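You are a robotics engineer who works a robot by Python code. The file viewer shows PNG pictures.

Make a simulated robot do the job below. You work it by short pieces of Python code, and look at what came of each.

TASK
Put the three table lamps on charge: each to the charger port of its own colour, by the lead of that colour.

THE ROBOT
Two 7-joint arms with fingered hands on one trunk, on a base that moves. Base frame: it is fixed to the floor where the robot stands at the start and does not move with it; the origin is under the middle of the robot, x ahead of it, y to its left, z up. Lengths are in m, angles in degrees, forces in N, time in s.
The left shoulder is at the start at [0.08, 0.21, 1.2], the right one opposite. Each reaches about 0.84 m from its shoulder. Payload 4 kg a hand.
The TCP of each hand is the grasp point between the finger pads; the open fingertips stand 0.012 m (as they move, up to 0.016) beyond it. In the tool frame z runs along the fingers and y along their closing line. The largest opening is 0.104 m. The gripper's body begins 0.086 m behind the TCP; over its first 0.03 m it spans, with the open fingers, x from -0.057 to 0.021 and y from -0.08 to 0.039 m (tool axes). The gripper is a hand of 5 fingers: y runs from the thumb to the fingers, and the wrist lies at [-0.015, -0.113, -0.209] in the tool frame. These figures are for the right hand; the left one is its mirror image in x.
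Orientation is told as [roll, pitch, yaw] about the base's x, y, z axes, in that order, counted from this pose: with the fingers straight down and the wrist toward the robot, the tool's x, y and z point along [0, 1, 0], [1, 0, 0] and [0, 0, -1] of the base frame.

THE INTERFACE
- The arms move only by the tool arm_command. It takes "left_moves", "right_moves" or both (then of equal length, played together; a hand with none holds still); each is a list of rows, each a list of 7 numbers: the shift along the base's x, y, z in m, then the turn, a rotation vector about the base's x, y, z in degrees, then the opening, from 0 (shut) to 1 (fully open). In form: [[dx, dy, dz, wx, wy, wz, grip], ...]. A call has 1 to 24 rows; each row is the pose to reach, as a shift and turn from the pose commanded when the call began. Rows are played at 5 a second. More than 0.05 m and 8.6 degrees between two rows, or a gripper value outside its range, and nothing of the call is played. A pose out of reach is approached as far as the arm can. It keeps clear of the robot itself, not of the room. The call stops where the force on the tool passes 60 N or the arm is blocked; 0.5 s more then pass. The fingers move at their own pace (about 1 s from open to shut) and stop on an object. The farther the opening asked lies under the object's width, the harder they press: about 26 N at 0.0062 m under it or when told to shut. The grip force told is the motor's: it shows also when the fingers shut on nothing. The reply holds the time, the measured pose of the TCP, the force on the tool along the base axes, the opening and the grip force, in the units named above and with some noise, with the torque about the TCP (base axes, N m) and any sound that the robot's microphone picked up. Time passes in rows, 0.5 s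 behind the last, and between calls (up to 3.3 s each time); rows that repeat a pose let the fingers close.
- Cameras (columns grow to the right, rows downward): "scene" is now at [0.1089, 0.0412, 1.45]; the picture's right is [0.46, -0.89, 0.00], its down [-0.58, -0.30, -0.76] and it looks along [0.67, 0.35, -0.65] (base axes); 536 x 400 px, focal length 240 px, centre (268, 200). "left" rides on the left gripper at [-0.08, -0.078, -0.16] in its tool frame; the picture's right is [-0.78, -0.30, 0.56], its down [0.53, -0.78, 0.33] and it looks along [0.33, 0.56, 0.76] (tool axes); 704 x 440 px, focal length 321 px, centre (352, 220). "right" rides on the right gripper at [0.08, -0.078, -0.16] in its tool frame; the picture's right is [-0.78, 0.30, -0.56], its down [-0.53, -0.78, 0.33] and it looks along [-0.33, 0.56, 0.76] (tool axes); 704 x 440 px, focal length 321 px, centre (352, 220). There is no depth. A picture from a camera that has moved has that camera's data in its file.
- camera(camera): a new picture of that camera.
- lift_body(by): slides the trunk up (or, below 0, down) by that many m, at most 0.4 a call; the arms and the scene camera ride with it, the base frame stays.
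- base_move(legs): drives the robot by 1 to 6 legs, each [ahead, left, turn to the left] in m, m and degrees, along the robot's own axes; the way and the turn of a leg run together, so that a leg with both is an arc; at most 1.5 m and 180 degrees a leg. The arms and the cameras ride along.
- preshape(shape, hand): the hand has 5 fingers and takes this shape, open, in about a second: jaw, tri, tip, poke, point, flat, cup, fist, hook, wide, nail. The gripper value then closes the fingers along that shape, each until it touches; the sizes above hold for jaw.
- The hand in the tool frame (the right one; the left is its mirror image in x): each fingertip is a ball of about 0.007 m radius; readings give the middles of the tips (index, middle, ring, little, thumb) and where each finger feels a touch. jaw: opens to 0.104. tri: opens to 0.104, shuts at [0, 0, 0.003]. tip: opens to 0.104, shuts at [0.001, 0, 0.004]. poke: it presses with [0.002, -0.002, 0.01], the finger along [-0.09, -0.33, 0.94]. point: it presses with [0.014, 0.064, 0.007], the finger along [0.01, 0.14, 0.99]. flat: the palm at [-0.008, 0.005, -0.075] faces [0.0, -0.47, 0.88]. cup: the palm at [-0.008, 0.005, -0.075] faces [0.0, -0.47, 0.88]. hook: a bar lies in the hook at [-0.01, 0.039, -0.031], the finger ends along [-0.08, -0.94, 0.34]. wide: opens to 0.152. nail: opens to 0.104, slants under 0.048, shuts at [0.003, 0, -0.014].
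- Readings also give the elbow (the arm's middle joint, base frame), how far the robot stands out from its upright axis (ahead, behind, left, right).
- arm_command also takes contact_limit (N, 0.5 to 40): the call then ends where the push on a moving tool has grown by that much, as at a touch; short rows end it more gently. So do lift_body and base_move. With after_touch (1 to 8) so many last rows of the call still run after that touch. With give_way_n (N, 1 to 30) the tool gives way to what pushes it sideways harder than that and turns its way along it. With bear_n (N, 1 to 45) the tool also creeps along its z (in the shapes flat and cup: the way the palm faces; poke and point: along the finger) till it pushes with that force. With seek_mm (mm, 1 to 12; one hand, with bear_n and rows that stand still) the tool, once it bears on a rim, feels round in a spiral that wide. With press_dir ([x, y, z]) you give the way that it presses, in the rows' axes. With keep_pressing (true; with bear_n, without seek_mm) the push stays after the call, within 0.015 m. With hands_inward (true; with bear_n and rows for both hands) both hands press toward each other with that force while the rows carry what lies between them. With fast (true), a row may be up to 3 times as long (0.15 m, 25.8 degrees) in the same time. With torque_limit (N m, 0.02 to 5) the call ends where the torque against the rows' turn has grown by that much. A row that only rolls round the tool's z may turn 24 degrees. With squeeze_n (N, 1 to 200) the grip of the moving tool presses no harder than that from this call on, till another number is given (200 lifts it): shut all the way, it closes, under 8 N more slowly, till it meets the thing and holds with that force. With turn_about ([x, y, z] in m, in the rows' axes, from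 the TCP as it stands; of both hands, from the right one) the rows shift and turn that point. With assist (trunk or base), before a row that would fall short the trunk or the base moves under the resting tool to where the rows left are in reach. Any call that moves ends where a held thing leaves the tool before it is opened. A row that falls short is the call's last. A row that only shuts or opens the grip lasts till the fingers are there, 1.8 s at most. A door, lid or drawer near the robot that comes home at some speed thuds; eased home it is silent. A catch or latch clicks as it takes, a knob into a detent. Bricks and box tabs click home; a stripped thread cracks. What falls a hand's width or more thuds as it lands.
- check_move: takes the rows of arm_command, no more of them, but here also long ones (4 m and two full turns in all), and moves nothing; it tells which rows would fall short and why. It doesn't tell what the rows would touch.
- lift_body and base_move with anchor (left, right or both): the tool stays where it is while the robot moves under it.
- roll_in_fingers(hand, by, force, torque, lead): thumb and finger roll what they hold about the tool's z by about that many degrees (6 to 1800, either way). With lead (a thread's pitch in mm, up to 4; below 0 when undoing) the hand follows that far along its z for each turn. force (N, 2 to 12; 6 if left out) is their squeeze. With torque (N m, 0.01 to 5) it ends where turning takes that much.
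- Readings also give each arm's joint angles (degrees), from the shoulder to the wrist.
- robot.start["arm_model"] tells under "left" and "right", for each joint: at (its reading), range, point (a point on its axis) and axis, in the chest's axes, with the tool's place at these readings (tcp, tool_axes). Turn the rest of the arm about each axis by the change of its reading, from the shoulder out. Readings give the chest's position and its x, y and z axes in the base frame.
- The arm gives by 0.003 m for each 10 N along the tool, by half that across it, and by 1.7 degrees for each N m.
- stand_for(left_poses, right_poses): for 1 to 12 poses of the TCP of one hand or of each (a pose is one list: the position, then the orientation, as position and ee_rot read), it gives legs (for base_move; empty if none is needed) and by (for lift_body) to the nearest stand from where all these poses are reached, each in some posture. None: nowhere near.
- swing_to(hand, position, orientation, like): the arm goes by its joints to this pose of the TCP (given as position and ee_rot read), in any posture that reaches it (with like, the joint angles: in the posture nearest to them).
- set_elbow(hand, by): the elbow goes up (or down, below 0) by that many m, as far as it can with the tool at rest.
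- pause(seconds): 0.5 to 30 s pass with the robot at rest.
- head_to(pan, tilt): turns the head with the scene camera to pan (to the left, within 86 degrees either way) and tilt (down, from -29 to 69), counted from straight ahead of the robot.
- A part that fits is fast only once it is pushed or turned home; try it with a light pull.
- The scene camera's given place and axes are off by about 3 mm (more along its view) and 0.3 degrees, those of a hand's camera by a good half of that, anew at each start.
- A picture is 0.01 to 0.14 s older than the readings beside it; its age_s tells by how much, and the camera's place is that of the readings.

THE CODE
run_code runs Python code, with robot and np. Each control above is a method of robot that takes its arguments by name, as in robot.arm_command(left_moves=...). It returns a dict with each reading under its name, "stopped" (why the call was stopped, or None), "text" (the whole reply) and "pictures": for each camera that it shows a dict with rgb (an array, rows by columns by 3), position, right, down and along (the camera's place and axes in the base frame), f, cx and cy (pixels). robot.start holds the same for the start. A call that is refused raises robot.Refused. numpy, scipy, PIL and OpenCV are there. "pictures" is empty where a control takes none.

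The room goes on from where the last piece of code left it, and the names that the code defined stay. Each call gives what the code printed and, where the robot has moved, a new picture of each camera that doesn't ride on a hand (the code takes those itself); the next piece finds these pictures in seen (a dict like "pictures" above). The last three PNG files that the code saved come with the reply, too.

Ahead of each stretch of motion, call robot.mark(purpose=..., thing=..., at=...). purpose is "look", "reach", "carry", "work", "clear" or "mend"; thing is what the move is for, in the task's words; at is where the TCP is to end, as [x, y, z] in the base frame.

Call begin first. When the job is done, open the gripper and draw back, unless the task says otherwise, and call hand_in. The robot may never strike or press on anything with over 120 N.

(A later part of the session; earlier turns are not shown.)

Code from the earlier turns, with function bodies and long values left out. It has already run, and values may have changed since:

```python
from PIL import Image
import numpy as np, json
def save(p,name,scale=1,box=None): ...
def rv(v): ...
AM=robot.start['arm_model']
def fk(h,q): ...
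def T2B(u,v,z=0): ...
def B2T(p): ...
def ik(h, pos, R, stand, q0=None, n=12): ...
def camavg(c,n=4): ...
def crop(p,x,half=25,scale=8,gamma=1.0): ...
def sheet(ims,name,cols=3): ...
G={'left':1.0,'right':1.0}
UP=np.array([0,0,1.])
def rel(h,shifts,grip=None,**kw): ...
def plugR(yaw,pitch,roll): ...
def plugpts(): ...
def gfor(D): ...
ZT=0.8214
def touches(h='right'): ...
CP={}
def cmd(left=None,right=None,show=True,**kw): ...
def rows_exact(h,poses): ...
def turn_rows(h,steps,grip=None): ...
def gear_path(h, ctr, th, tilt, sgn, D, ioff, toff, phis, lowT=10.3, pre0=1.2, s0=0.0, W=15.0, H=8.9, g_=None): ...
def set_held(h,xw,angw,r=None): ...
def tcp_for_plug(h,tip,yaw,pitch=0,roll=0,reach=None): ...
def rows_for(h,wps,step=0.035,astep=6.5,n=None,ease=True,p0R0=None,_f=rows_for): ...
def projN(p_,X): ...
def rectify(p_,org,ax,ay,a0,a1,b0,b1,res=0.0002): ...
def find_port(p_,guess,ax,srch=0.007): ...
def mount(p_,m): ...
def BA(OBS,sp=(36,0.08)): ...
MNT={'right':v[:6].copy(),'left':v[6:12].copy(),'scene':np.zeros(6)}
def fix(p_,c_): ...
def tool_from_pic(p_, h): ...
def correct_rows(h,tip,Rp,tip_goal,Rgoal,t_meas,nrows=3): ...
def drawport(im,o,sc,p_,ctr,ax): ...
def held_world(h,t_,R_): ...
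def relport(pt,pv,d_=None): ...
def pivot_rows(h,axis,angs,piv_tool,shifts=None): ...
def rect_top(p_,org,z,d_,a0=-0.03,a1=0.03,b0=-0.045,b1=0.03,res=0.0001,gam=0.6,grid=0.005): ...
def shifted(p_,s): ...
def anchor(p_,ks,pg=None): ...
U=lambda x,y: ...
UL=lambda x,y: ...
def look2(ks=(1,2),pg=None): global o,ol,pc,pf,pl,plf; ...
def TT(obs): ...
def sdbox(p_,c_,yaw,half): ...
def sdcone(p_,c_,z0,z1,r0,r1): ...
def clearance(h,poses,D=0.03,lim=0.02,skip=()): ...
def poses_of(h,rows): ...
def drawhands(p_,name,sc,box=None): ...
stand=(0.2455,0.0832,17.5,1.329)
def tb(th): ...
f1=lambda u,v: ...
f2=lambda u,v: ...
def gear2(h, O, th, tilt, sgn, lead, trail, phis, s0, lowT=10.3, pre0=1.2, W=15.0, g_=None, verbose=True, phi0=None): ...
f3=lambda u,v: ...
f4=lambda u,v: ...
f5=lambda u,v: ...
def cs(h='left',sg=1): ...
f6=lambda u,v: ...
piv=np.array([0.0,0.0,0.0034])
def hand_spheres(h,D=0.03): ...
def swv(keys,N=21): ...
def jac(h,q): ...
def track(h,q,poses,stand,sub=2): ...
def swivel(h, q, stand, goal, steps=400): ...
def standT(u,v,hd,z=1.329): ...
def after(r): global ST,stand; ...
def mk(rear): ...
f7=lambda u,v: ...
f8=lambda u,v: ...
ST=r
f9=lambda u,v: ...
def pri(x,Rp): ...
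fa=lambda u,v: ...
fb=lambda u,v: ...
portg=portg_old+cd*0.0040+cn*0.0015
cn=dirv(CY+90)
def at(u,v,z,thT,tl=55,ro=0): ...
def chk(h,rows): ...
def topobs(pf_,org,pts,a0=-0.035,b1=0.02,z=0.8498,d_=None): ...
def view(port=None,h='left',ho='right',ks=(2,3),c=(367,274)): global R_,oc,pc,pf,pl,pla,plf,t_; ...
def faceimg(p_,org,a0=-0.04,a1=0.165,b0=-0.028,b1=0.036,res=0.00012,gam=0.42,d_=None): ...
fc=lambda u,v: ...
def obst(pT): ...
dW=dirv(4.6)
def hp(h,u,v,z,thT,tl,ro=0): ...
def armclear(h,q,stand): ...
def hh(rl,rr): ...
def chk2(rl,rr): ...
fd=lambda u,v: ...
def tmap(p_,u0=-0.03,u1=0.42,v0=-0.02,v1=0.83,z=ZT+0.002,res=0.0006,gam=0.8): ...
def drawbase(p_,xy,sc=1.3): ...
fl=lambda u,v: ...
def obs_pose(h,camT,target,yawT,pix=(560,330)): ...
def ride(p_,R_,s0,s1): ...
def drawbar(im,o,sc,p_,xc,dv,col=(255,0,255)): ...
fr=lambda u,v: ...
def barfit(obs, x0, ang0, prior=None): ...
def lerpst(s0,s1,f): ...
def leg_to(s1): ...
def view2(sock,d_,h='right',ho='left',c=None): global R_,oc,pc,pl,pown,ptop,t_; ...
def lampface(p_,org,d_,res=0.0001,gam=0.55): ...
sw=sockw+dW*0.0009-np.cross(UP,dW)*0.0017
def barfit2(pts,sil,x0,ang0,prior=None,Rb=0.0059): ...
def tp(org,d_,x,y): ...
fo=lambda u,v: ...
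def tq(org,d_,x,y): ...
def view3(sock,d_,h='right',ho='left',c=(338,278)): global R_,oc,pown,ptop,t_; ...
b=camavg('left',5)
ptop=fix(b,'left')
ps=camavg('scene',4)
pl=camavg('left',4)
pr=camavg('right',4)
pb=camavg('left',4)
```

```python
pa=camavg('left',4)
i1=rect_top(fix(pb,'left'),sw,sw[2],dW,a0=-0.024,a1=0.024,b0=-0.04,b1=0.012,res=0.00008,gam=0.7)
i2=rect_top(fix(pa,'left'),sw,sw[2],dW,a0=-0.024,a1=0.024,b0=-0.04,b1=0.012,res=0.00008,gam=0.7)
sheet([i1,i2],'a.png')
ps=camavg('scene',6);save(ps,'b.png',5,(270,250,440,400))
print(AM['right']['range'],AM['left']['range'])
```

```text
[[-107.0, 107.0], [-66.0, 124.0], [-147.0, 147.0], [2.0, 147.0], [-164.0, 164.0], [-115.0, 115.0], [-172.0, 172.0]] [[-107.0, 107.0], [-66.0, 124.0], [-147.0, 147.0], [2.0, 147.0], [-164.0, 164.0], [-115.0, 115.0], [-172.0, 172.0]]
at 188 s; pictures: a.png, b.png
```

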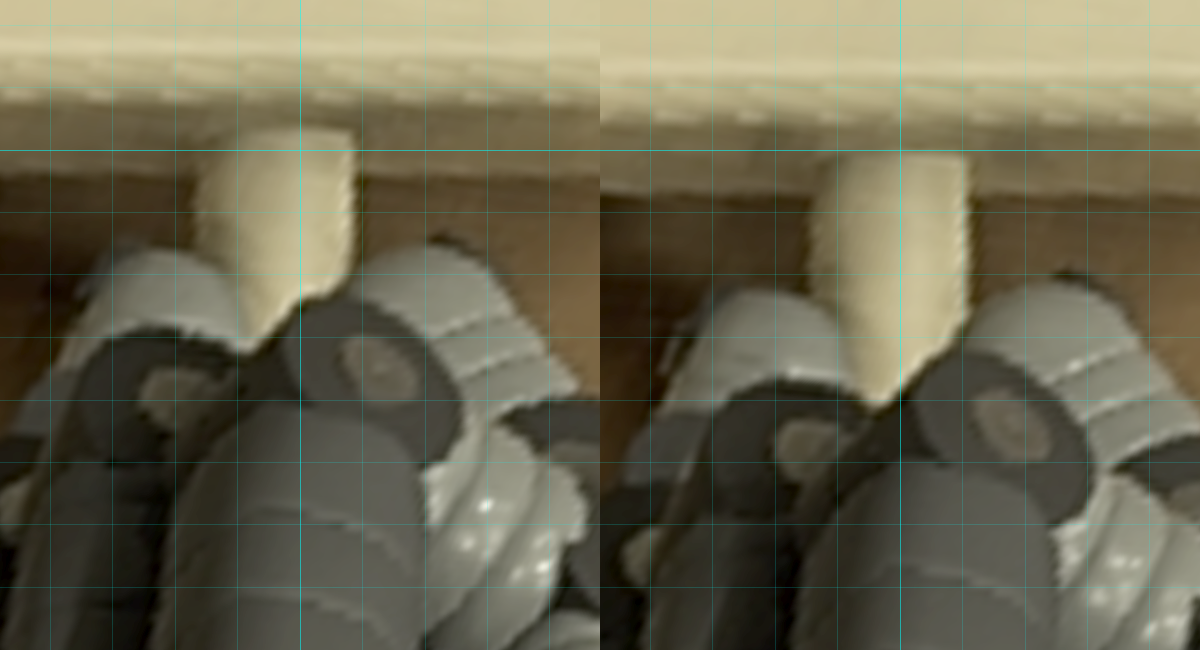

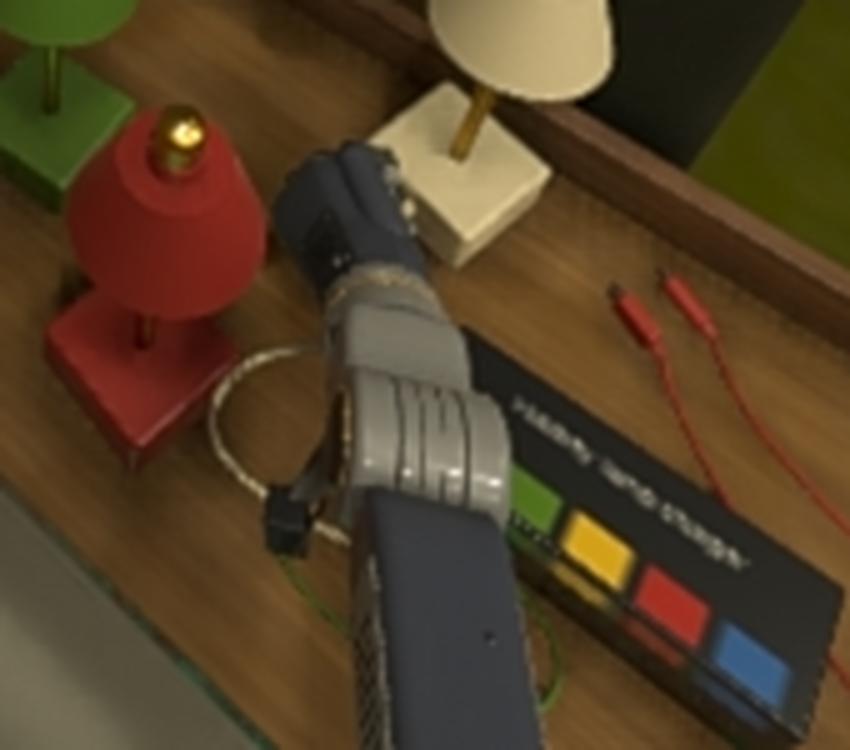

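```python
print(stand,piv)
qR=ST['right_joint angles']
for tl in (40,50):
    P=hp('right',0.089,0.069,ZT+0.008,-84,tl)
    print(tl,'pick',ik('right',*P,stand,n=8))
    Pi=hp('right',0.1335-0.02,0.6156,0.845,0.5,tl)
    print(tl,'ins',ik('right',*Pi,stand,n=8), clearance('right',[Pi],0.023,0.04))
tmap(fix(ps,'scene') if 'scene' in MNT else ps).save('a.png')
```

```text
(0.3314, 0.1079, 32.6, 1.3245) [0.     0.     0.0034]
40 pick [(array([-44., -26.,  11., 100., -50., -75.,  44.]), array([-0.23, -0.04,  1.06])), (array([ 89., -56., -30., 100., 112.,  -0., 161.]), array([-0.23,  0.33,  1.17])), (array([ 89., -56., -30., 100., 101.,  -0., 172.]), array([-0.23,  0.33,  1.17])), (array([  52.,  -39.,  -33.,  100.,  104.,   32., -163.]), array([-0.32,  0.2 ,  1.1 ])), (array([-31., -25.,   3., 100., -53., -71.,  40.]), array([-0.25, -0.02,  1.06])), (array([ 20., -29., -23., 100., -66., -51.,  27.]), array([-0.32,  0.09,  1.07])), (array([-32., -25.,   4., 100., -53., -71.,  40.]), array([-0.25, -0.02,  1.06]))]
40 ins [(array([-46.,  33., -22.,  46., -27., -35.,  -4.]), array([-0.07,  0.21,  1.06])), (array([-51.,  32., -11.,  46., 151.,  33., 172.]), array([-0.09,  0.21,  1.06])), (array([-77.,  37.,  48.,  46., 136.,  24., 146.]), array([-0.17,  0.26,  1.08])), (array([-41.,  35., -33.,  46., -23., -36.,   1.]), array([-0.06,  0.21,  1.07])), (array([-40.,  35., -35.,  46., -23., -36.,   2.]), array([-0.05,  0.21,  1.07])), (array([-35.,  38., -50.,  46., -18., -38.,   9.]), array([-0.03,  0.21,  1.08])), (array([-46.,  33., -21.,  46., -27., -35.,  -4.]), array([-0.08,  0.21,  1.06]))] {'green base': (0.012, 'ttip', 0), 'red shade': (0.001, 'wrist', 0), 'red base': (0.031, 'thenar', 0), 'table': (0.025, 'iDIP', 0)}
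50 pick [(array([-25., -21.,  -4.,  92., -63., -76.,  40.]), array([-0.25,  0.  ,  1.05])), (array([  74.,  -48.,  -35.,   92., -126.,  -22.,   45.]), array([-0.28,  0.28,  1.14])), (array([ 99., -61., -27.,  92., 142., -18., 117.]), array([-0.19,  0.35,  1.19])), (array([ 98., -60., -27.,  92., 145., -18., 115.]), array([-0.2 ,  0.35,  1.19])), (array([  66.,  -44.,  -37.,   92.,   68.,   29., -143.]), array([-0.3 ,  0.25,  1.12])), (array([-20., -21.,  -8.,  92., -65., -75.,  39.]), array([-0.25,  0.01,  1.05])), (array([ 11., -24., -25.,  92., -75., -63.,  34.]), array([-0.29,  0.07,  1.06])), (array([-30., -20.,  -2.,  92., -62., -78.,  40.]), array([-0.24, -0.  ,  1.05]))]
50 ins [(array([-53.,  32., -15.,  43., -50., -34.,   9.]), array([-0.1 ,  0.21,  1.06])), (array([ -87.,   51.,   94.,   43., -141.,   -5.,   18.]), array([-0.22,  0.31,  1.14])), (array([-83.,  39.,  60.,  43.,  95.,  16., 172.]), array([-0.2 ,  0.26,  1.09])), (array([-85.,  42.,  70.,  43.,  87.,  13., 172.]), array([-0.21,  0.27,  1.1 ])), (array([-47.,  33., -28.,  43., -45., -36.,  13.]), array([-0.08,  0.21,  1.06])), (array([-47.,  33., -28.,  43., -45., -36.,  13.]), array([-0.08,  0.21,  1.06])), (array([-44.,  34., -36.,  43., -42., -37.,  16.]), array([-0.06,  0.21,  1.07])), (array([-57.,  31.,  -7.,  43., -53., -32.,   7.]), array([-0.11,  0.22,  1.06]))] {'green base': (0.012, 'ttip', 0), 'red shade': (0.026, 'wrist', 0), 'red base': (0.026, 'thenar', 0), 'table': (0.023, 'iDIP', 0)}
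at 188 s; pictures: a.png
```

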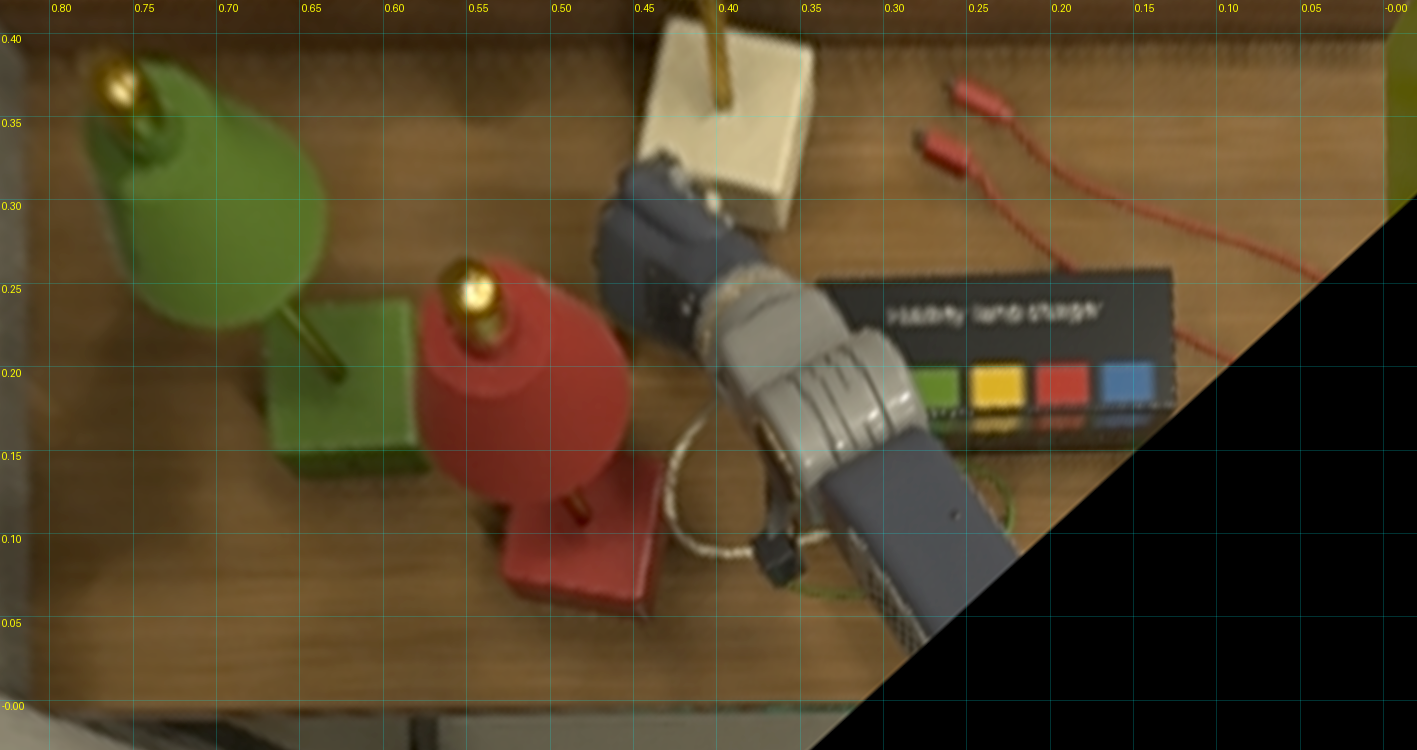

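```python
for tl in (50,55):
  for ro in (-25,-12,0,12):
    Pi=hp('right',0.1335-0.02,0.6156,0.845,0.5,tl,ro)
    print(tl,ro,B2T(Pi[0]+Pi[1]@np.array([-0.015,-0.113,-0.209])).round(3),B2T(Pi[0]+Pi[1]@np.array([0.089,-0.084,-0.168])).round(3),clearance('right',[Pi],0.023,0.04))
```

```text
50 -25 [-0.039  0.574  1.027] [-0.074  0.556  0.919] {'green base': (0.012, 'ttip', 0), 'table': (0.014, 'iDIP', 0)}
50 -12 [-0.039  0.534  1.013] [-0.074  0.54   0.904] {'green base': (0.012, 'ttip', 0), 'red shade': (0.037, 'wrist', 0), 'red base': (0.039, 'thenar', 0), 'table': (0.019, 'iDIP', 0)}
50 0 [-0.039  0.501  0.993] [-0.074  0.53   0.887] {'green base': (0.012, 'ttip', 0), 'red shade': (0.026, 'wrist', 0), 'red base': (0.026, 'thenar', 0), 'table': (0.023, 'iDIP', 0)}
50 12 [-0.038  0.473  0.966] [-0.074  0.523  0.869] {'green base': (0.012, 'ttip', 0), 'red shade': (0.03, 'wrist', 0), 'red base': (0.014, 'thenar', 0), 'table': (0.021, 'tIP', 0)}
55 -25 [-0.052  0.568  1.014] [-0.077  0.548  0.904] {'green base': (0.012, 'ttip', 0), 'table': (0.013, 'iDIP', 0)}
55 -12 [-0.051  0.532  1.   ] [-0.077  0.537  0.887] {'green base': (0.012, 'ttip', 0), 'red base': (0.035, 'thenar', 0), 'table': (0.018, 'iDIP', 0)}
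55 0 [-0.051  0.501  0.979] [-0.077  0.53   0.87 ] {'green base': (0.012, 'ttip', 0), 'red base': (0.023, 'thenar', 0), 'table': (0.022, 'iDIP', 0)}
55 12 [-0.051  0.476  0.953] [-0.077  0.526  0.852] {'green base': (0.012, 'ttip', 0), 'red base': (0.013, 'thenar', 0), 'table': (0.019, 'tIP', 0)}
at 188 s; pictures: none, as the robot has not moved
```

```python
p0,R0=CP['right'];g32=gfor(0.033)
W1=(p0-R0[:,2]*0.022+UP*0.012,R0,g32)
W2=hp('right',0.185,0.365,0.935,-20,52)+(g32,)
W3=hp('right',0.10,0.22,0.955,-52,50)+(g32,)
W4=hp('right',0.089,0.085,0.905,-80,50)+(gfor(0.034),)
W5=hp('right',0.089,0.069,ZT+0.042,-84,50)+(gfor(0.034),)
Gs=G['right'];G['right']=g32
rowsA=rows_for('right',[W1,W2,W3,W4,W5],step=0.04,astep=7);G['right']=Gs
rowsA=[[0.001,0,0,0,0,0,g32]]*2+rowsA
print(len(rowsA),chk('right',rowsA))
print(clearance('right',poses_of('right',rowsA),0.033,0.035))
for o_ in track('right',ST['right_joint angles'],poses_of('right',rowsA),stand)[::2]: print(o_,armclear('right',o_[0],stand))
```

```text
18 right hand would fall short: row 8, 9, 10, 11, 12, 13, 14, 15, 16, 17, 18 (row 8: the arm would meet the robot's body; short by 0.022 m and 4.0 degrees; another posture of the arm reaches the last pos
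{'red shade': (0.007, 'MCP', 5), 'white base': (0.009, 'ttip', 0), 'charger': (0.012, 'thenar', 0), 'table': (0.026, 'iDIP', 0)}
(array([ 105.,  -23., -112.,   65.,  -18.,  -13.,  -70.]), array([-0.172,  0.192,  1.045]), 0.0) {}
(array([  99.,  -23., -109.,   69.,  -21.,  -16.,  -68.]), array([-0.183,  0.192,  1.045]), 0.0) {'red shade': 0.025}
(array([ 77., -26., -90.,  85., -32., -25., -58.]), array([-0.232,  0.19 ,  1.054]), 0.0) {}
(array([ 59., -34., -71.,  99., -42., -28., -53.]), array([-0.29 ,  0.189,  1.078]), 0.0) {}
(array([ 57., -52., -58., 106., -62., -18., -43.]), array([-0.346,  0.234,  1.148]), 0.0) {}
(array([ 72., -66., -42., 113., -82.,   6., -36.]), array([-0.319,  0.311,  1.216]), 0.0784) {}
(array([ 79., -66., -35., 116., -64.,  11., -52.]), array([-0.288,  0.331,  1.218]), 0.1177) {}
(array([ 86., -66., -32., 113., -52.,  10., -54.]), array([-0.255,  0.346,  1.218]), 0.0638) {}
(array([ 96., -66., -29., 103., -45.,  14., -59.]), array([-0.206,  0.361,  1.219]), 0.0147) {}
at 188 s; pictures: scene
```

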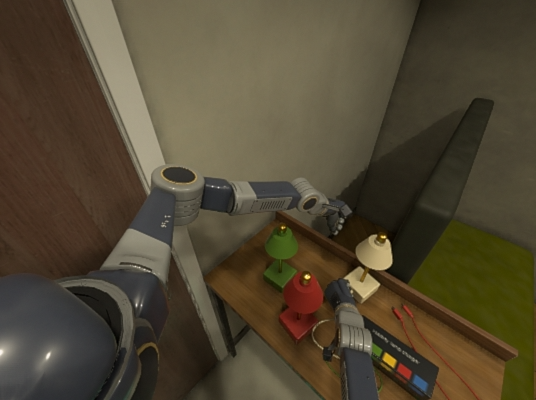

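```python
W1=(p0-R0[:,2]*0.02+UP*0.014,R0,g32)
W2=hp('right',0.205,0.355,0.925,-17,50)+(g32,)
W3=hp('right',0.17,0.29,0.975,-25,48)+(g32,)
Gs=G['right'];G['right']=g32
rowsA=rows_for('right',[W1,W2,W3],step=0.03,astep=7);G['right']=Gs
rowsA=[[0.001,0,0,0,0,0,g32]]*2+rowsA
print(len(rowsA),chk('right',rowsA))
print(clearance('right',poses_of('right',rowsA),0.033,0.035))
tr=track('right',ST['right_joint angles'],poses_of('right',rowsA),stand)
for o_ in tr[::2]+tr[-1:]: print(o_,armclear('right',o_[0],stand))
def fkB(h,q,st=None):
    st=st or stand;Rc=rv([0,0,st[2]]);c=np.array([st[0],st[1],st[3]]);p_,R_,pts=fk(h,q);return Rc@p_+c,Rc@R_,[Rc@x+c for x in pts]
H=hp('right',0.089,0.069,ZT+0.075,-84,50)
sol=ik('right',*H,stand,q0=np.array([-15,-21,-8,95,-65,-70,39.]),n=1);print(sol)
qa=tr[-1][0];qb=sol[0][0]
ps_=[]
for f in np.linspace(0,1,9):
    p_,R_,pts=fkB('right',qa+(qb-qa)*f);ps_.append((p_,R_));print(B2T(p_).round(3),B2T(pts[3]).round(3),B2T(pts[5]).round(3))
print(clearance('right',ps_,0.033,0.05))
```

```text
12 every row is in reach
{'red shade': (0.023, 'flange', 4), 'white base': (0.009, 'ttip', 0), 'charger': (0.012, 'thenar', 0), 'table': (0.026, 'iDIP', 0)}
(array([ 105.,  -23., -112.,   65.,  -18.,  -13.,  -70.]), array([-0.172,  0.192,  1.045]), 0.0) {}
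(array([ 101.,  -23., -110.,   68.,  -20.,  -15.,  -68.]), array([-0.18 ,  0.192,  1.045]), 0.0) {'red shade': 0.027}
(array([  89.,  -23., -101.,   78.,  -25.,  -22.,  -63.]), array([-0.204,  0.186,  1.046]), 0.0001) {}
(array([ 68., -17., -86.,  92., -25., -32., -55.]), array([-0.223,  0.146,  1.039]), 0.0001) {}
(array([ 53., -21., -70., 103., -25., -37., -56.]), array([-0.253,  0.139,  1.046]), 0.0) {}
(array([ 47., -26., -62., 112., -26., -41., -58.]), array([-0.282,  0.145,  1.06 ]), 0.0) {}
(array([ 47., -27., -61., 114., -26., -42., -59.]), array([-0.287,  0.146,  1.062]), 0.0002) {}
[(array([-14., -23., -12., 106., -64., -79.,  27.]), array([-0.27,  0.01,  1.06]))]
[0.168 0.29  0.977] [-0.285  0.146  1.062] [-0.011  0.249  1.129]
[0.143 0.271 0.942] [-0.291  0.129  1.061] [-0.02   0.247  1.114]
[0.12  0.246 0.914] [-0.295  0.111  1.06 ] [-0.028  0.244  1.101]
[0.102 0.217 0.894] [-0.296  0.094  1.06 ] [-0.034  0.239  1.088]
[0.088 0.186 0.881] [-0.295  0.076  1.059] [-0.039  0.234  1.077]
[0.08  0.154 0.875] [-0.291  0.059  1.058] [-0.042  0.228  1.066]
[0.078 0.123 0.876] [-0.286  0.044  1.058] [-0.043  0.221  1.057]
[0.08  0.095 0.883] [-0.278  0.029  1.057] [-0.043  0.215  1.049]
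[0.085 0.07  0.895] [-0.269  0.015  1.056] [-0.04   0.21   1.042]
{'charger': (0.023, 'itip', 3), 'table': (0.046, 'iDIP', 5)}
at 188 s; pictures: scene
```

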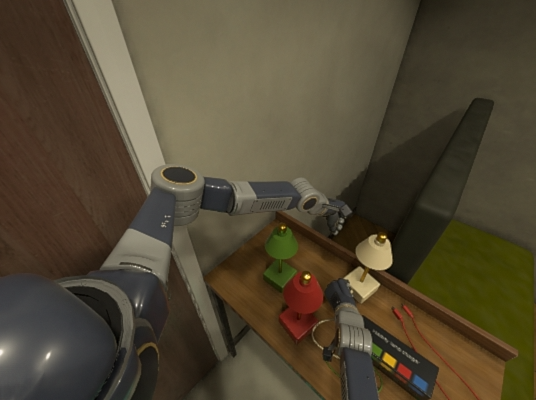

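```python
W3=hp('right',0.195,0.24,0.965,-22,48)+(g32,)
W4=hp('right',0.15,0.10,0.945,-52,48)+(g32,)
W5=hp('right',0.095,0.068,0.895,-80,50)+(gfor(0.034),)
W6=hp('right',0.089,0.069,ZT+0.045,-84,50)+(gfor(0.034),)
Gs=G['right'];G['right']=g32
rowsA=rows_for('right',[W1,W2,W3,W4,W5,W6],step=0.035,astep=7);G['right']=Gs
rowsA=[[0.001,0,0,0,0,0,g32]]*2+rowsA
print(len(rowsA),robot.check_move(right_moves=[[float(x) for x in w] for w in rowsA])['text'][:500])
print(clearance('right',poses_of('right',rowsA),0.033,0.035))
tr=track('right',ST['right_joint angles'],poses_of('right',rowsA),stand)
for o_ in tr[::2]+tr[-1:]: print(o_,armclear('right',o_[0],stand))
```

```text
22 every row is in reach
right fingertips at the last pose, as now bent (base frame): [[0.755, 0.031, 0.864], [0.727, 0.066, 0.911], [0.728, 0.06, 0.928], [0.728, 0.056, 0.941], [0.735, 0.023, 0.866]]
{'red shade': (0.024, 'flange', 3), 'white base': (0.009, 'ttip', 0), 'charger': (0.012, 'thenar', 0), 'table': (0.026, 'iDIP', 0)}
(array([ 105.,  -23., -112.,   65.,  -18.,  -13.,  -70.]), array([-0.172,  0.192,  1.045]), 0.0) {}
(array([ 100.,  -23., -109.,   68.,  -20.,  -15.,  -68.]), array([-0.181,  0.192,  1.045]), 0.0) {'red shade': 0.027}
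(array([ 84., -22., -98.,  82., -25., -25., -61.]), array([-0.211,  0.178,  1.045]), 0.0) {}
(array([ 58., -17., -77.,  98., -23., -35., -55.]), array([-0.233,  0.134,  1.039]), 0.0001) {}
(array([ 46., -18., -58., 109., -13., -40., -65.]), array([-0.252,  0.124,  1.043]), 0.0) {}
(array([ 41., -23., -43., 116.,  -4., -42., -76.]), array([-0.276,  0.13 ,  1.054]), 0.0001) {}
(array([ 44., -33., -36., 120.,  -8., -36., -74.]), array([-0.313,  0.158,  1.08 ]), 0.0) {}
(array([ 49., -39., -32., 121., -12., -29., -71.]), array([-0.327,  0.189,  1.102]), 0.0) {}
(array([ 63., -47., -35., 118., -23., -20., -66.]), array([-0.318,  0.248,  1.134]), 0.0) {}
(array([ 78., -59., -34., 113., -31.,  -4., -65.]), array([-0.284,  0.317,  1.186]), 0.0) {}
(array([ 93., -65., -30., 104., -34.,  11., -67.]), array([-0.222,  0.356,  1.216]), 0.0001) {}
(array([ 96., -65., -29., 100., -33.,  14., -68.]), array([-0.21 ,  0.358,  1.214]), 0.0) {}
at 188 s; pictures: scene
```

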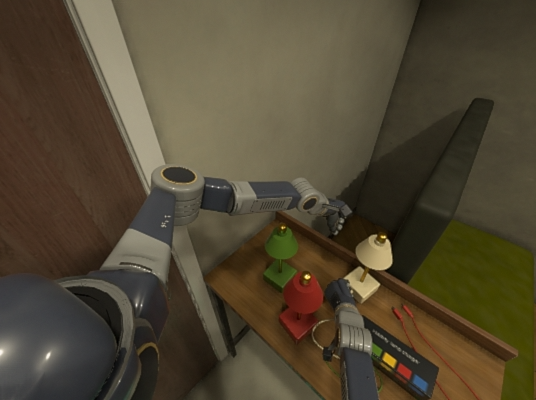

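```python
robot.mark(purpose='clear',thing='white lead plug in the white lamp',at=list(map(float,W3[0])))
Gs=G['right'];G['right']=g32
rowsA=rows_for('right',[W1,W2,W3],step=0.032,astep=7);G['right']=Gs
rowsA=[[0.001,0,0,0,0,0,g32]]*2+rowsA
r=cmd(right=rowsA)
```

```text
t 192.6 stopped: None {}
  right [0.7953, 0.2202, 0.9664] [-48.6, -0.1, 85.6] F [0.3, 0.1, -0.1] T [-0.01, 0.0, -0.02] w 0.0196 gf 0.0
     q [39.5, -22.6, -41.6, 115.1, -1.3, -40.4, -77.9] elbowT [-0.276  0.124  1.058] tips [-0.0002, 0.016, 0.004] [0.0001, -0.017, 0.0034]
   >> right joints allow a turn about the tool's z of: [0.0, -240.0]
at 193 s; pictures: scene
```

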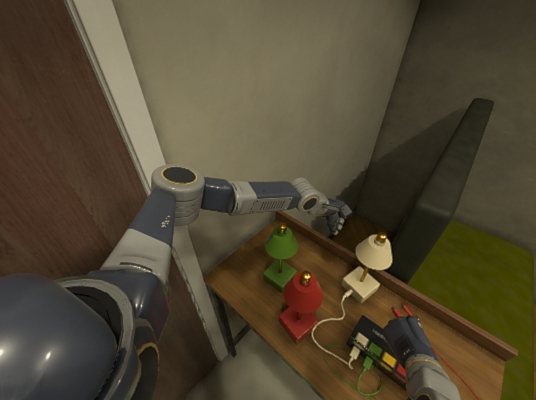

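```python
ps=camavg('scene',6);pl=camavg('left',4);pr=camavg('right',4)
save(ps,'a.png',5,(270,230,500,400));save(pl,'b.png',2);save(pr,'c.png',2)
```

```text
at 193 s; pictures: a.png, b.png, c.png
```

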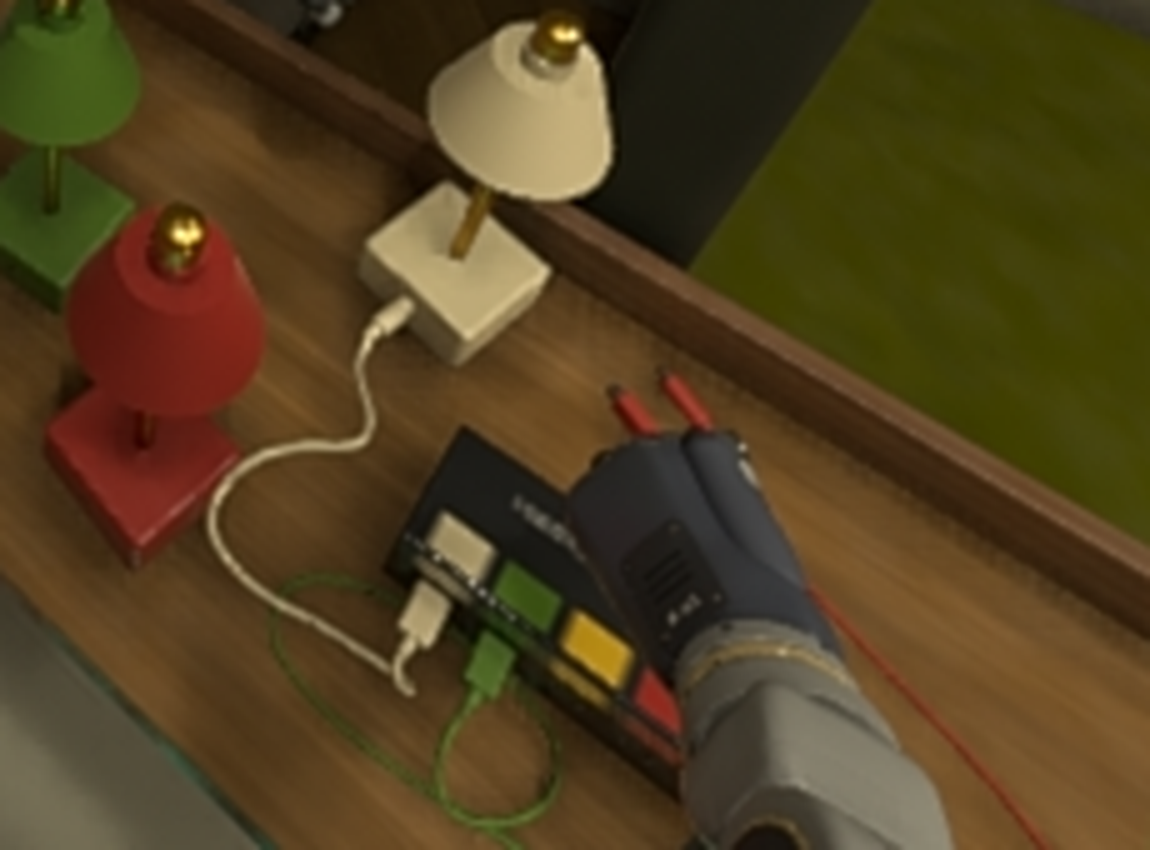

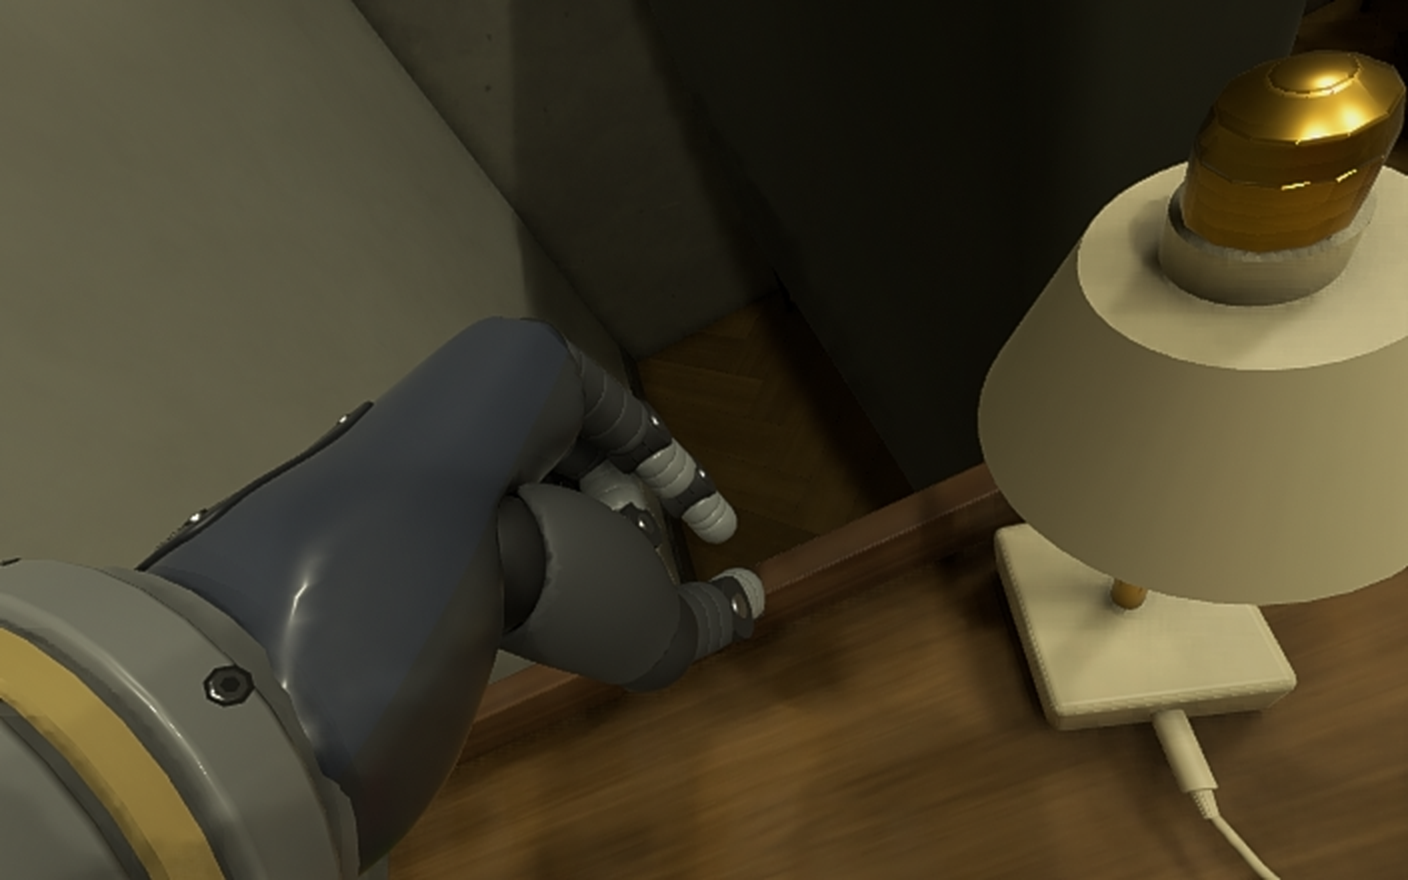

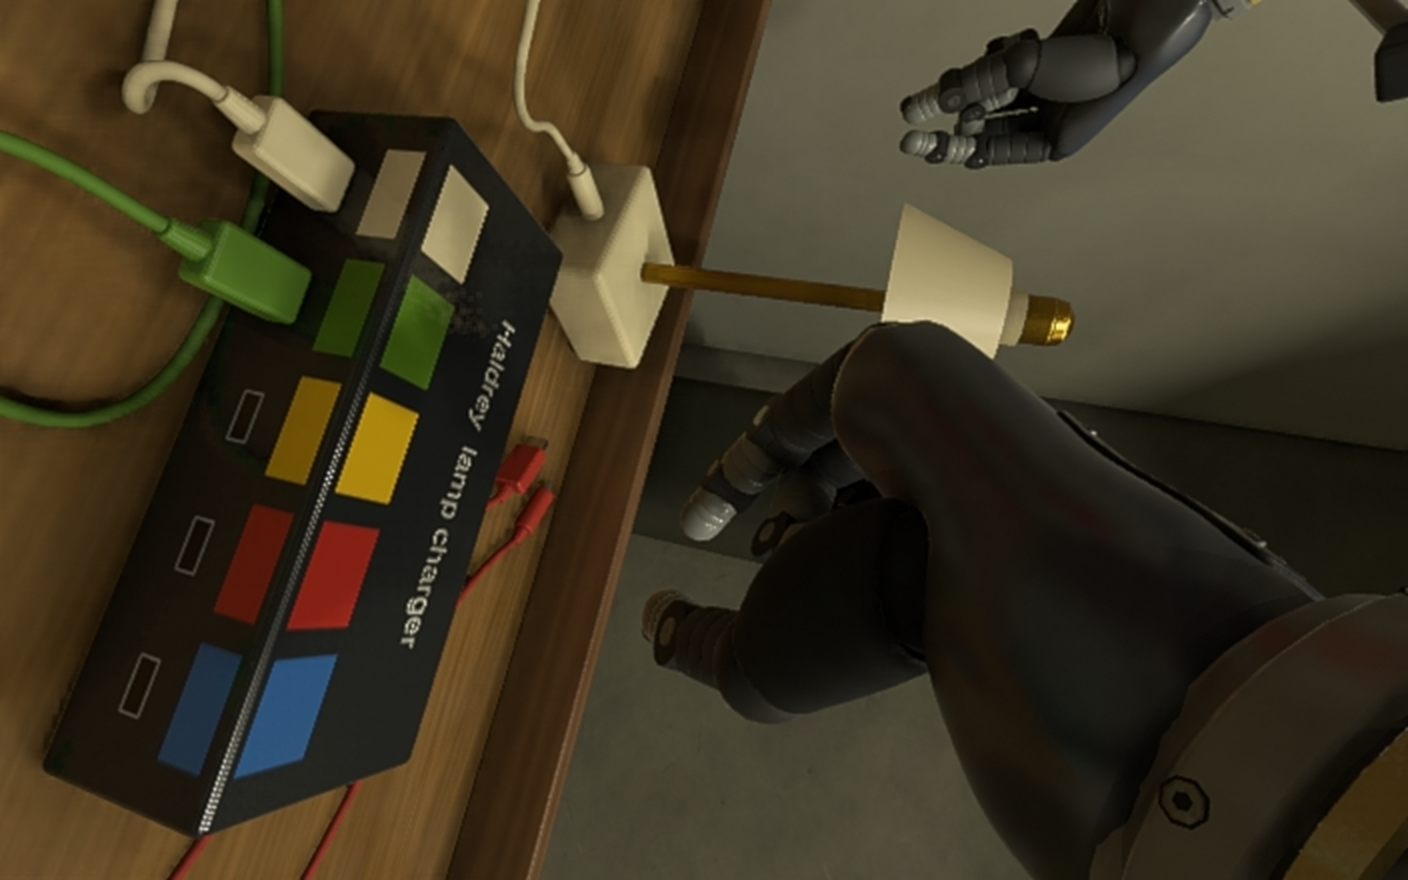

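```python
rowsB=rows_for('right',[W4,W5,W6],step=0.035,astep=7)
print(len(rowsB),chk('right',rowsB),clearance('right',poses_of('right',rowsB),0.033,0.03))
robot.mark(purpose='reach',thing='green lead, round plug',at=list(map(float,W6[0])))
r=cmd(right=rowsB)
```

```text
12 every row is in reach {}
t 196.4 stopped: None {}
  right [0.7447, 0.0305, 0.8664] [-50.4, -0.1, 23.6] F [0.6, -1.6, 0.1] T [0.02, -0.01, 0.05] w 0.0196 gf 0.0
     q [32.3, -32.1, -33.8, 99.3, -82.7, -53.3, 26.4] elbowT [-0.324  0.121  1.085] tips [-0.0002, 0.016, 0.004] [0.0001, -0.017, 0.0034]
   >> right joints allow a turn about the tool's z of: [10.0, 0.0]
at 196 s; pictures: scene
```

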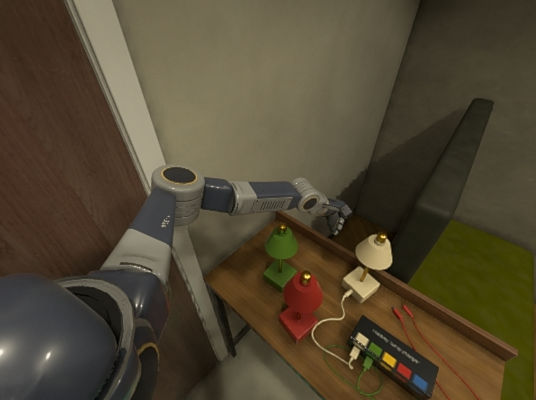

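```python
ps=camavg('scene',6);pr=camavg('right',6)
save(ps,'a.png',2);save(pr,'b.png',2)
prf=fix(pr,'right')
im,oc=crop(prf,T2B(0.089,0.065,ZT+0.006),45,12,0.6);print(oc);im.save('c.png')
```

```text
(243, 225)
at 196 s; pictures: a.png, b.png, c.png
```

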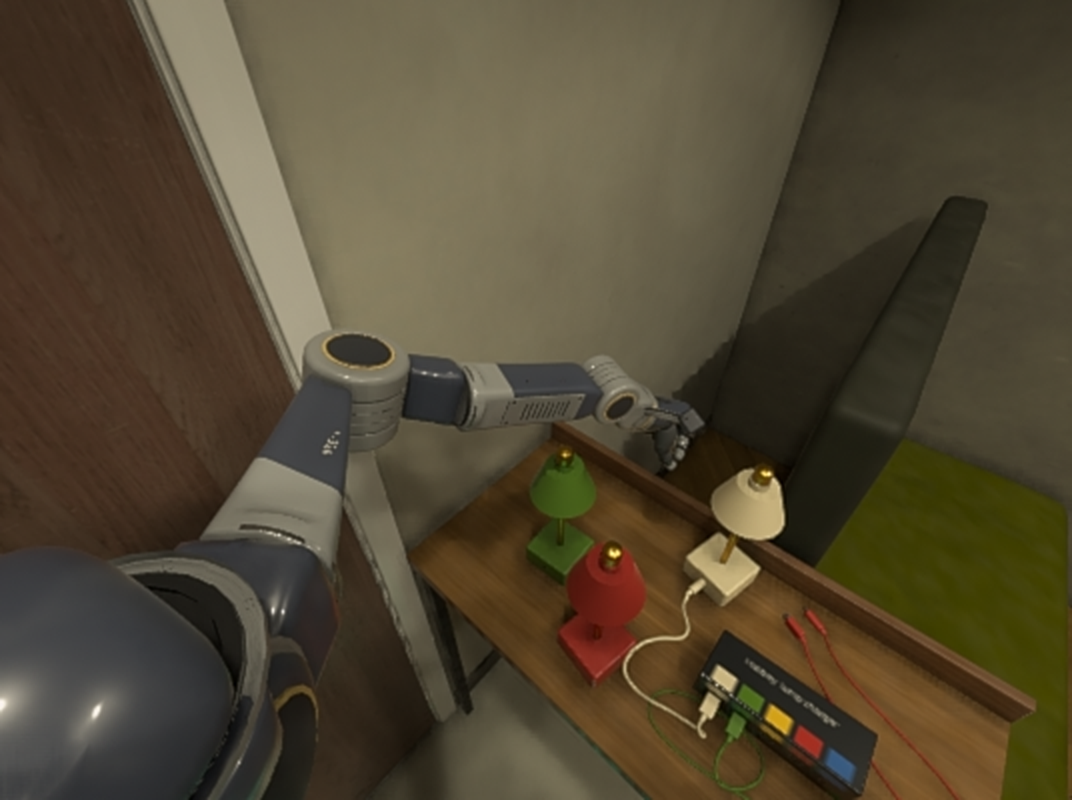

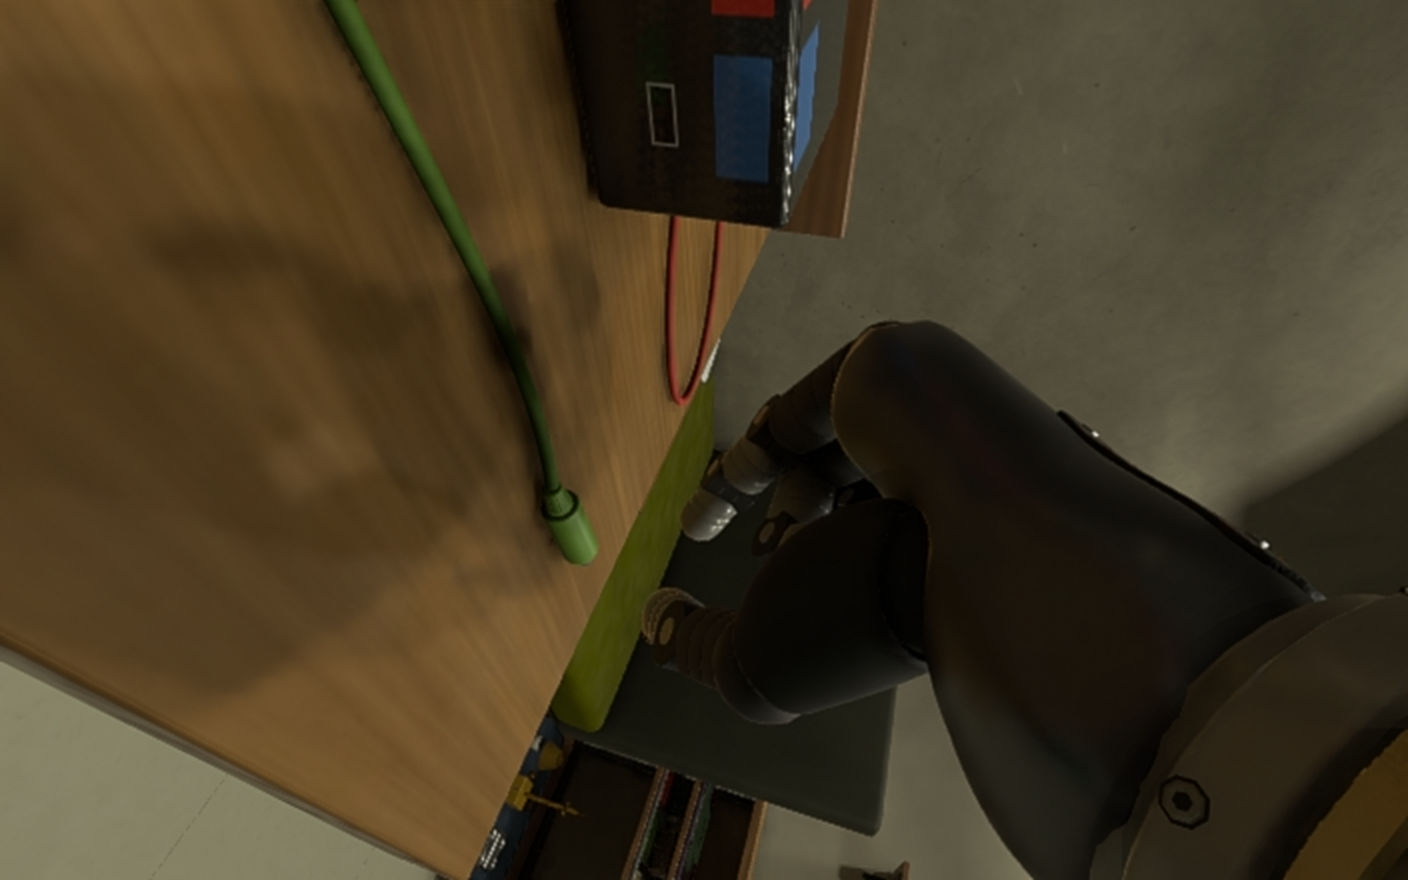

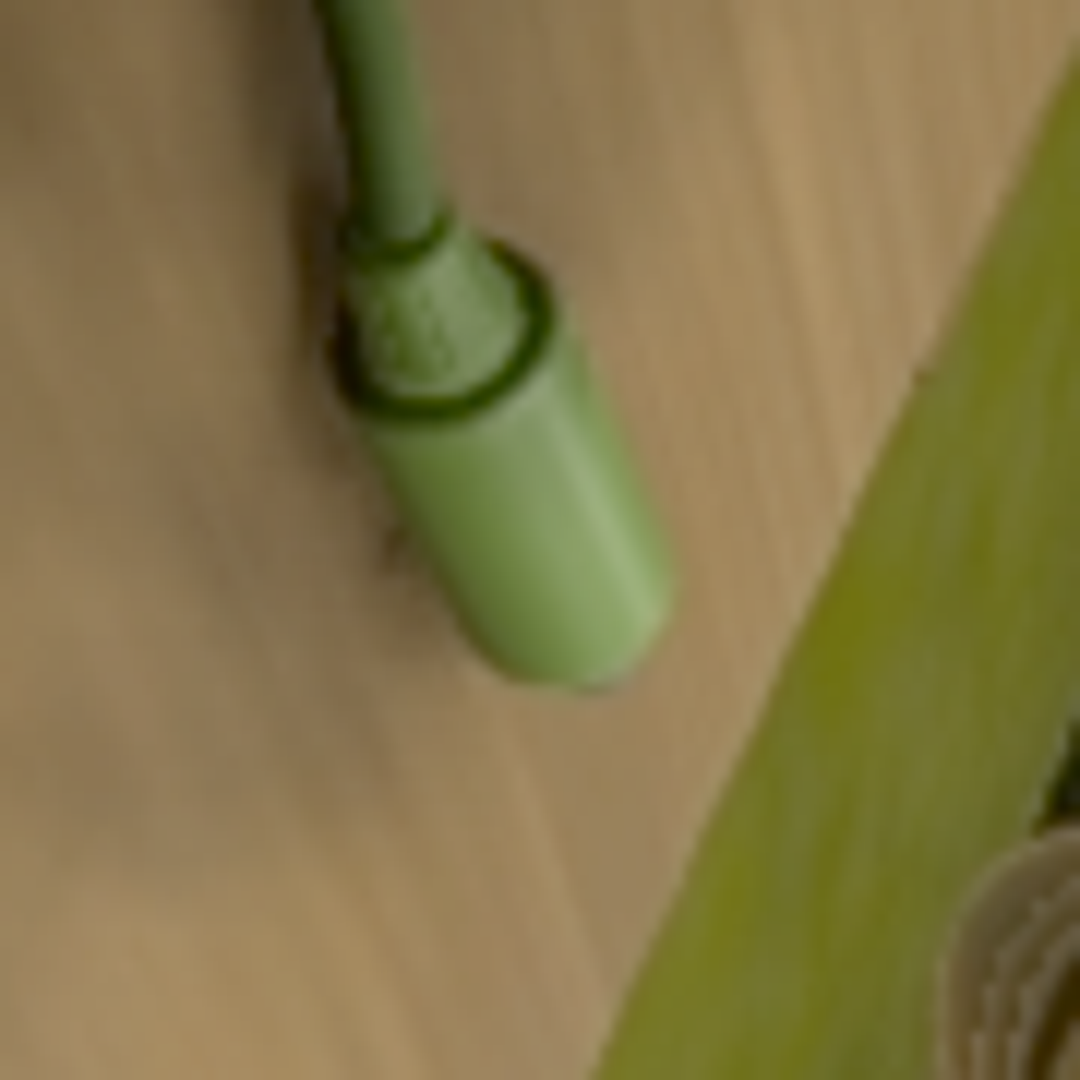

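```python
print(find_port(prf,portg-cn*0.108,-cn,0.008))
def q_(x,y,sc=12): return (oc[0]+x/sc,oc[1]+y/sc)
for dz in (0,-0.0015):
    x,a,res=barfit2([(prf,-0.0143,q_(445,325)),(prf,0.0143,q_(568,597)),(prf,-0.0223,q_(397,222))],[(prf,q_(362,430)),(prf,q_(455,610)),(prf,q_(570,310)),(prf,q_(660,520))],T2B(0.089,0.065,ZT+0.006),[tb(-84),0],prior=lambda x,dv:[(x[2]-ZT-0.0059-dz)*1e4,x[4]*2])
    print(dz,B2T(x).round(4),a-[17.5,0],res)
im,oc=crop(prf,T2B(0.089,0.065,ZT+0.006),45,12,0.6);drawbar(im,oc,12,prf,x,plugR(a[0],a[1],0)[:,0]).save('c.png')
t_,R_=tool_from_pic(pr,'right');print(B2T(t_),B2T(CP['right'][0]))
```

```text
(array([330.91905961,  57.97299191]), array([-0.63, -0.4 ]), np.float64(22.4))
0 [0.0882 0.0728 0.8273] [-84.3101821    0.03770828] [-0.2 -0.6  0.2 -0.1  0.3  0.5 -0.3 -0.3 -0.3  0.  -0.   0.1]
-0.0015 [0.09   0.0698 0.8258] [-84.61902392   0.09762398] [-0.2 -0.6  0.  -0.3  0.5  0.6 -0.1 -0.3 -0.1  0.3  0.   0.2]
[0.0891 0.0704 0.8672] [0.0887 0.0716 0.8686]
at 196 s; pictures: c.png
```

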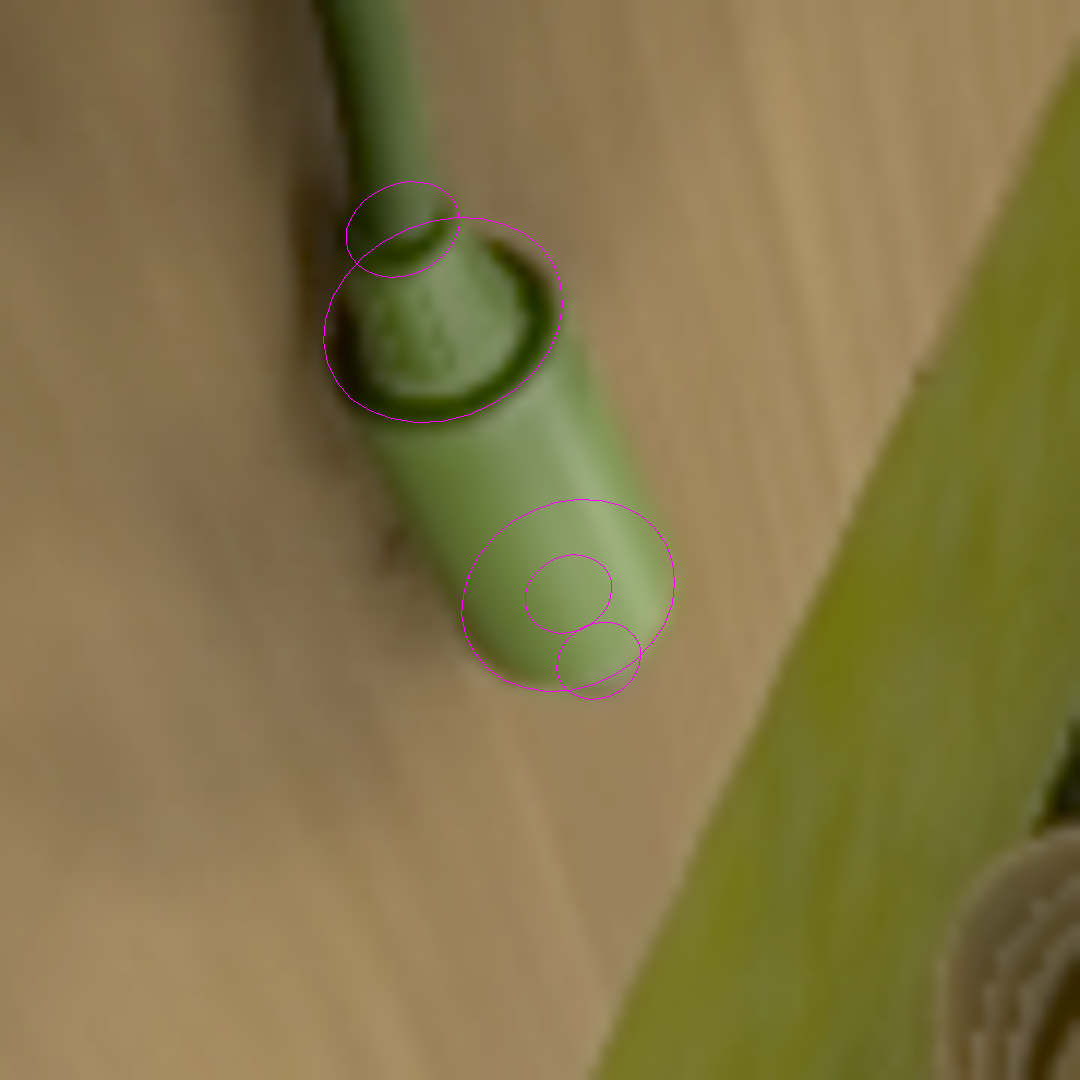

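```python
t_,R_=tool_from_pic(pr,'right');off=CP['right'][0]-t_
Pk=hp('right',0.0887,0.0745,ZT+0.013,-84.5,50)
robot.mark(purpose='reach',thing='green lead, round plug',at=list(map(float,Pk[0]-UP*0.006)))
g34=gfor(0.034)
rows=rows_for('right',[(Pk[0]+off*np.array([1,1,0]),Pk[1],g34)],n=4)
r=cmd(right=rows,show=False)
r=rel('right',[-UP*s for s in (0.002,0.004,0.006,0.0075,0.009)],contact_limit=2)
```

```text
t 199.0 stopped: stopped in row 5 (right hand): the force on the tool changed by as much as was asked; the commanded pose now lies on the row's line, as far along as the tool got {}
  right [0.7431, 0.0359, 0.8311] [-50.3, 0.0, 23.2] F [-0.3, 0.0, 1.5] T [-0.01, 0.02, -0.02] w 0.0196 gf 0.1
     q [30.3, -28.2, -34.2, 90.7, -84.1, -55.4, 34.1] elbowT [-0.305  0.112  1.073] tips [-0.0002, 0.016, 0.004] [0.0001, -0.017, 0.0034]
   >> right_touch: [[0.003, 0.018, 0.0119], -, -, -, -]
   >> right joints allow a turn about the tool's z of: [90.0, 0.0]
   >> stopped in row 5 (right hand): the force on the tool changed by as much as was asked; the commanded pose now lies on the row's line, as far along as the tool got
at 199 s; pictures: scene
```

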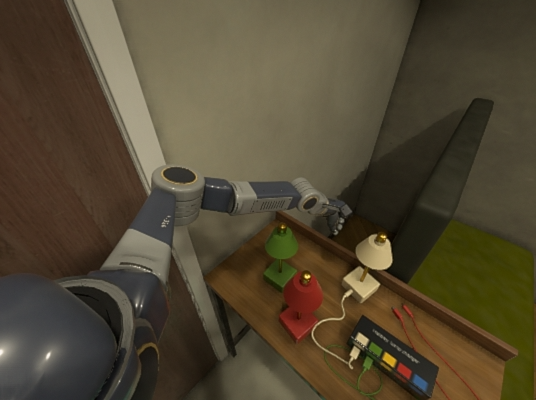

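```python
pr=camavg('right',6);prf=fix(pr,'right');t_,R_=tool_from_pic(pr,'right')
im,oc=crop(prf,(338,278),40,12,0.6);print(oc);drawbar(im,oc,12,prf,x,plugR(a[0],a[1],0)[:,0]).save('c.png')
for k in (0,4): print(B2T(t_+R_@np.array(ST['right_fingertips'][k])).round(4))
```

```text
(298, 238)
[0.1034 0.0753 0.8277]
[0.0705 0.0727 0.8278]
at 199 s; pictures: c.png
```

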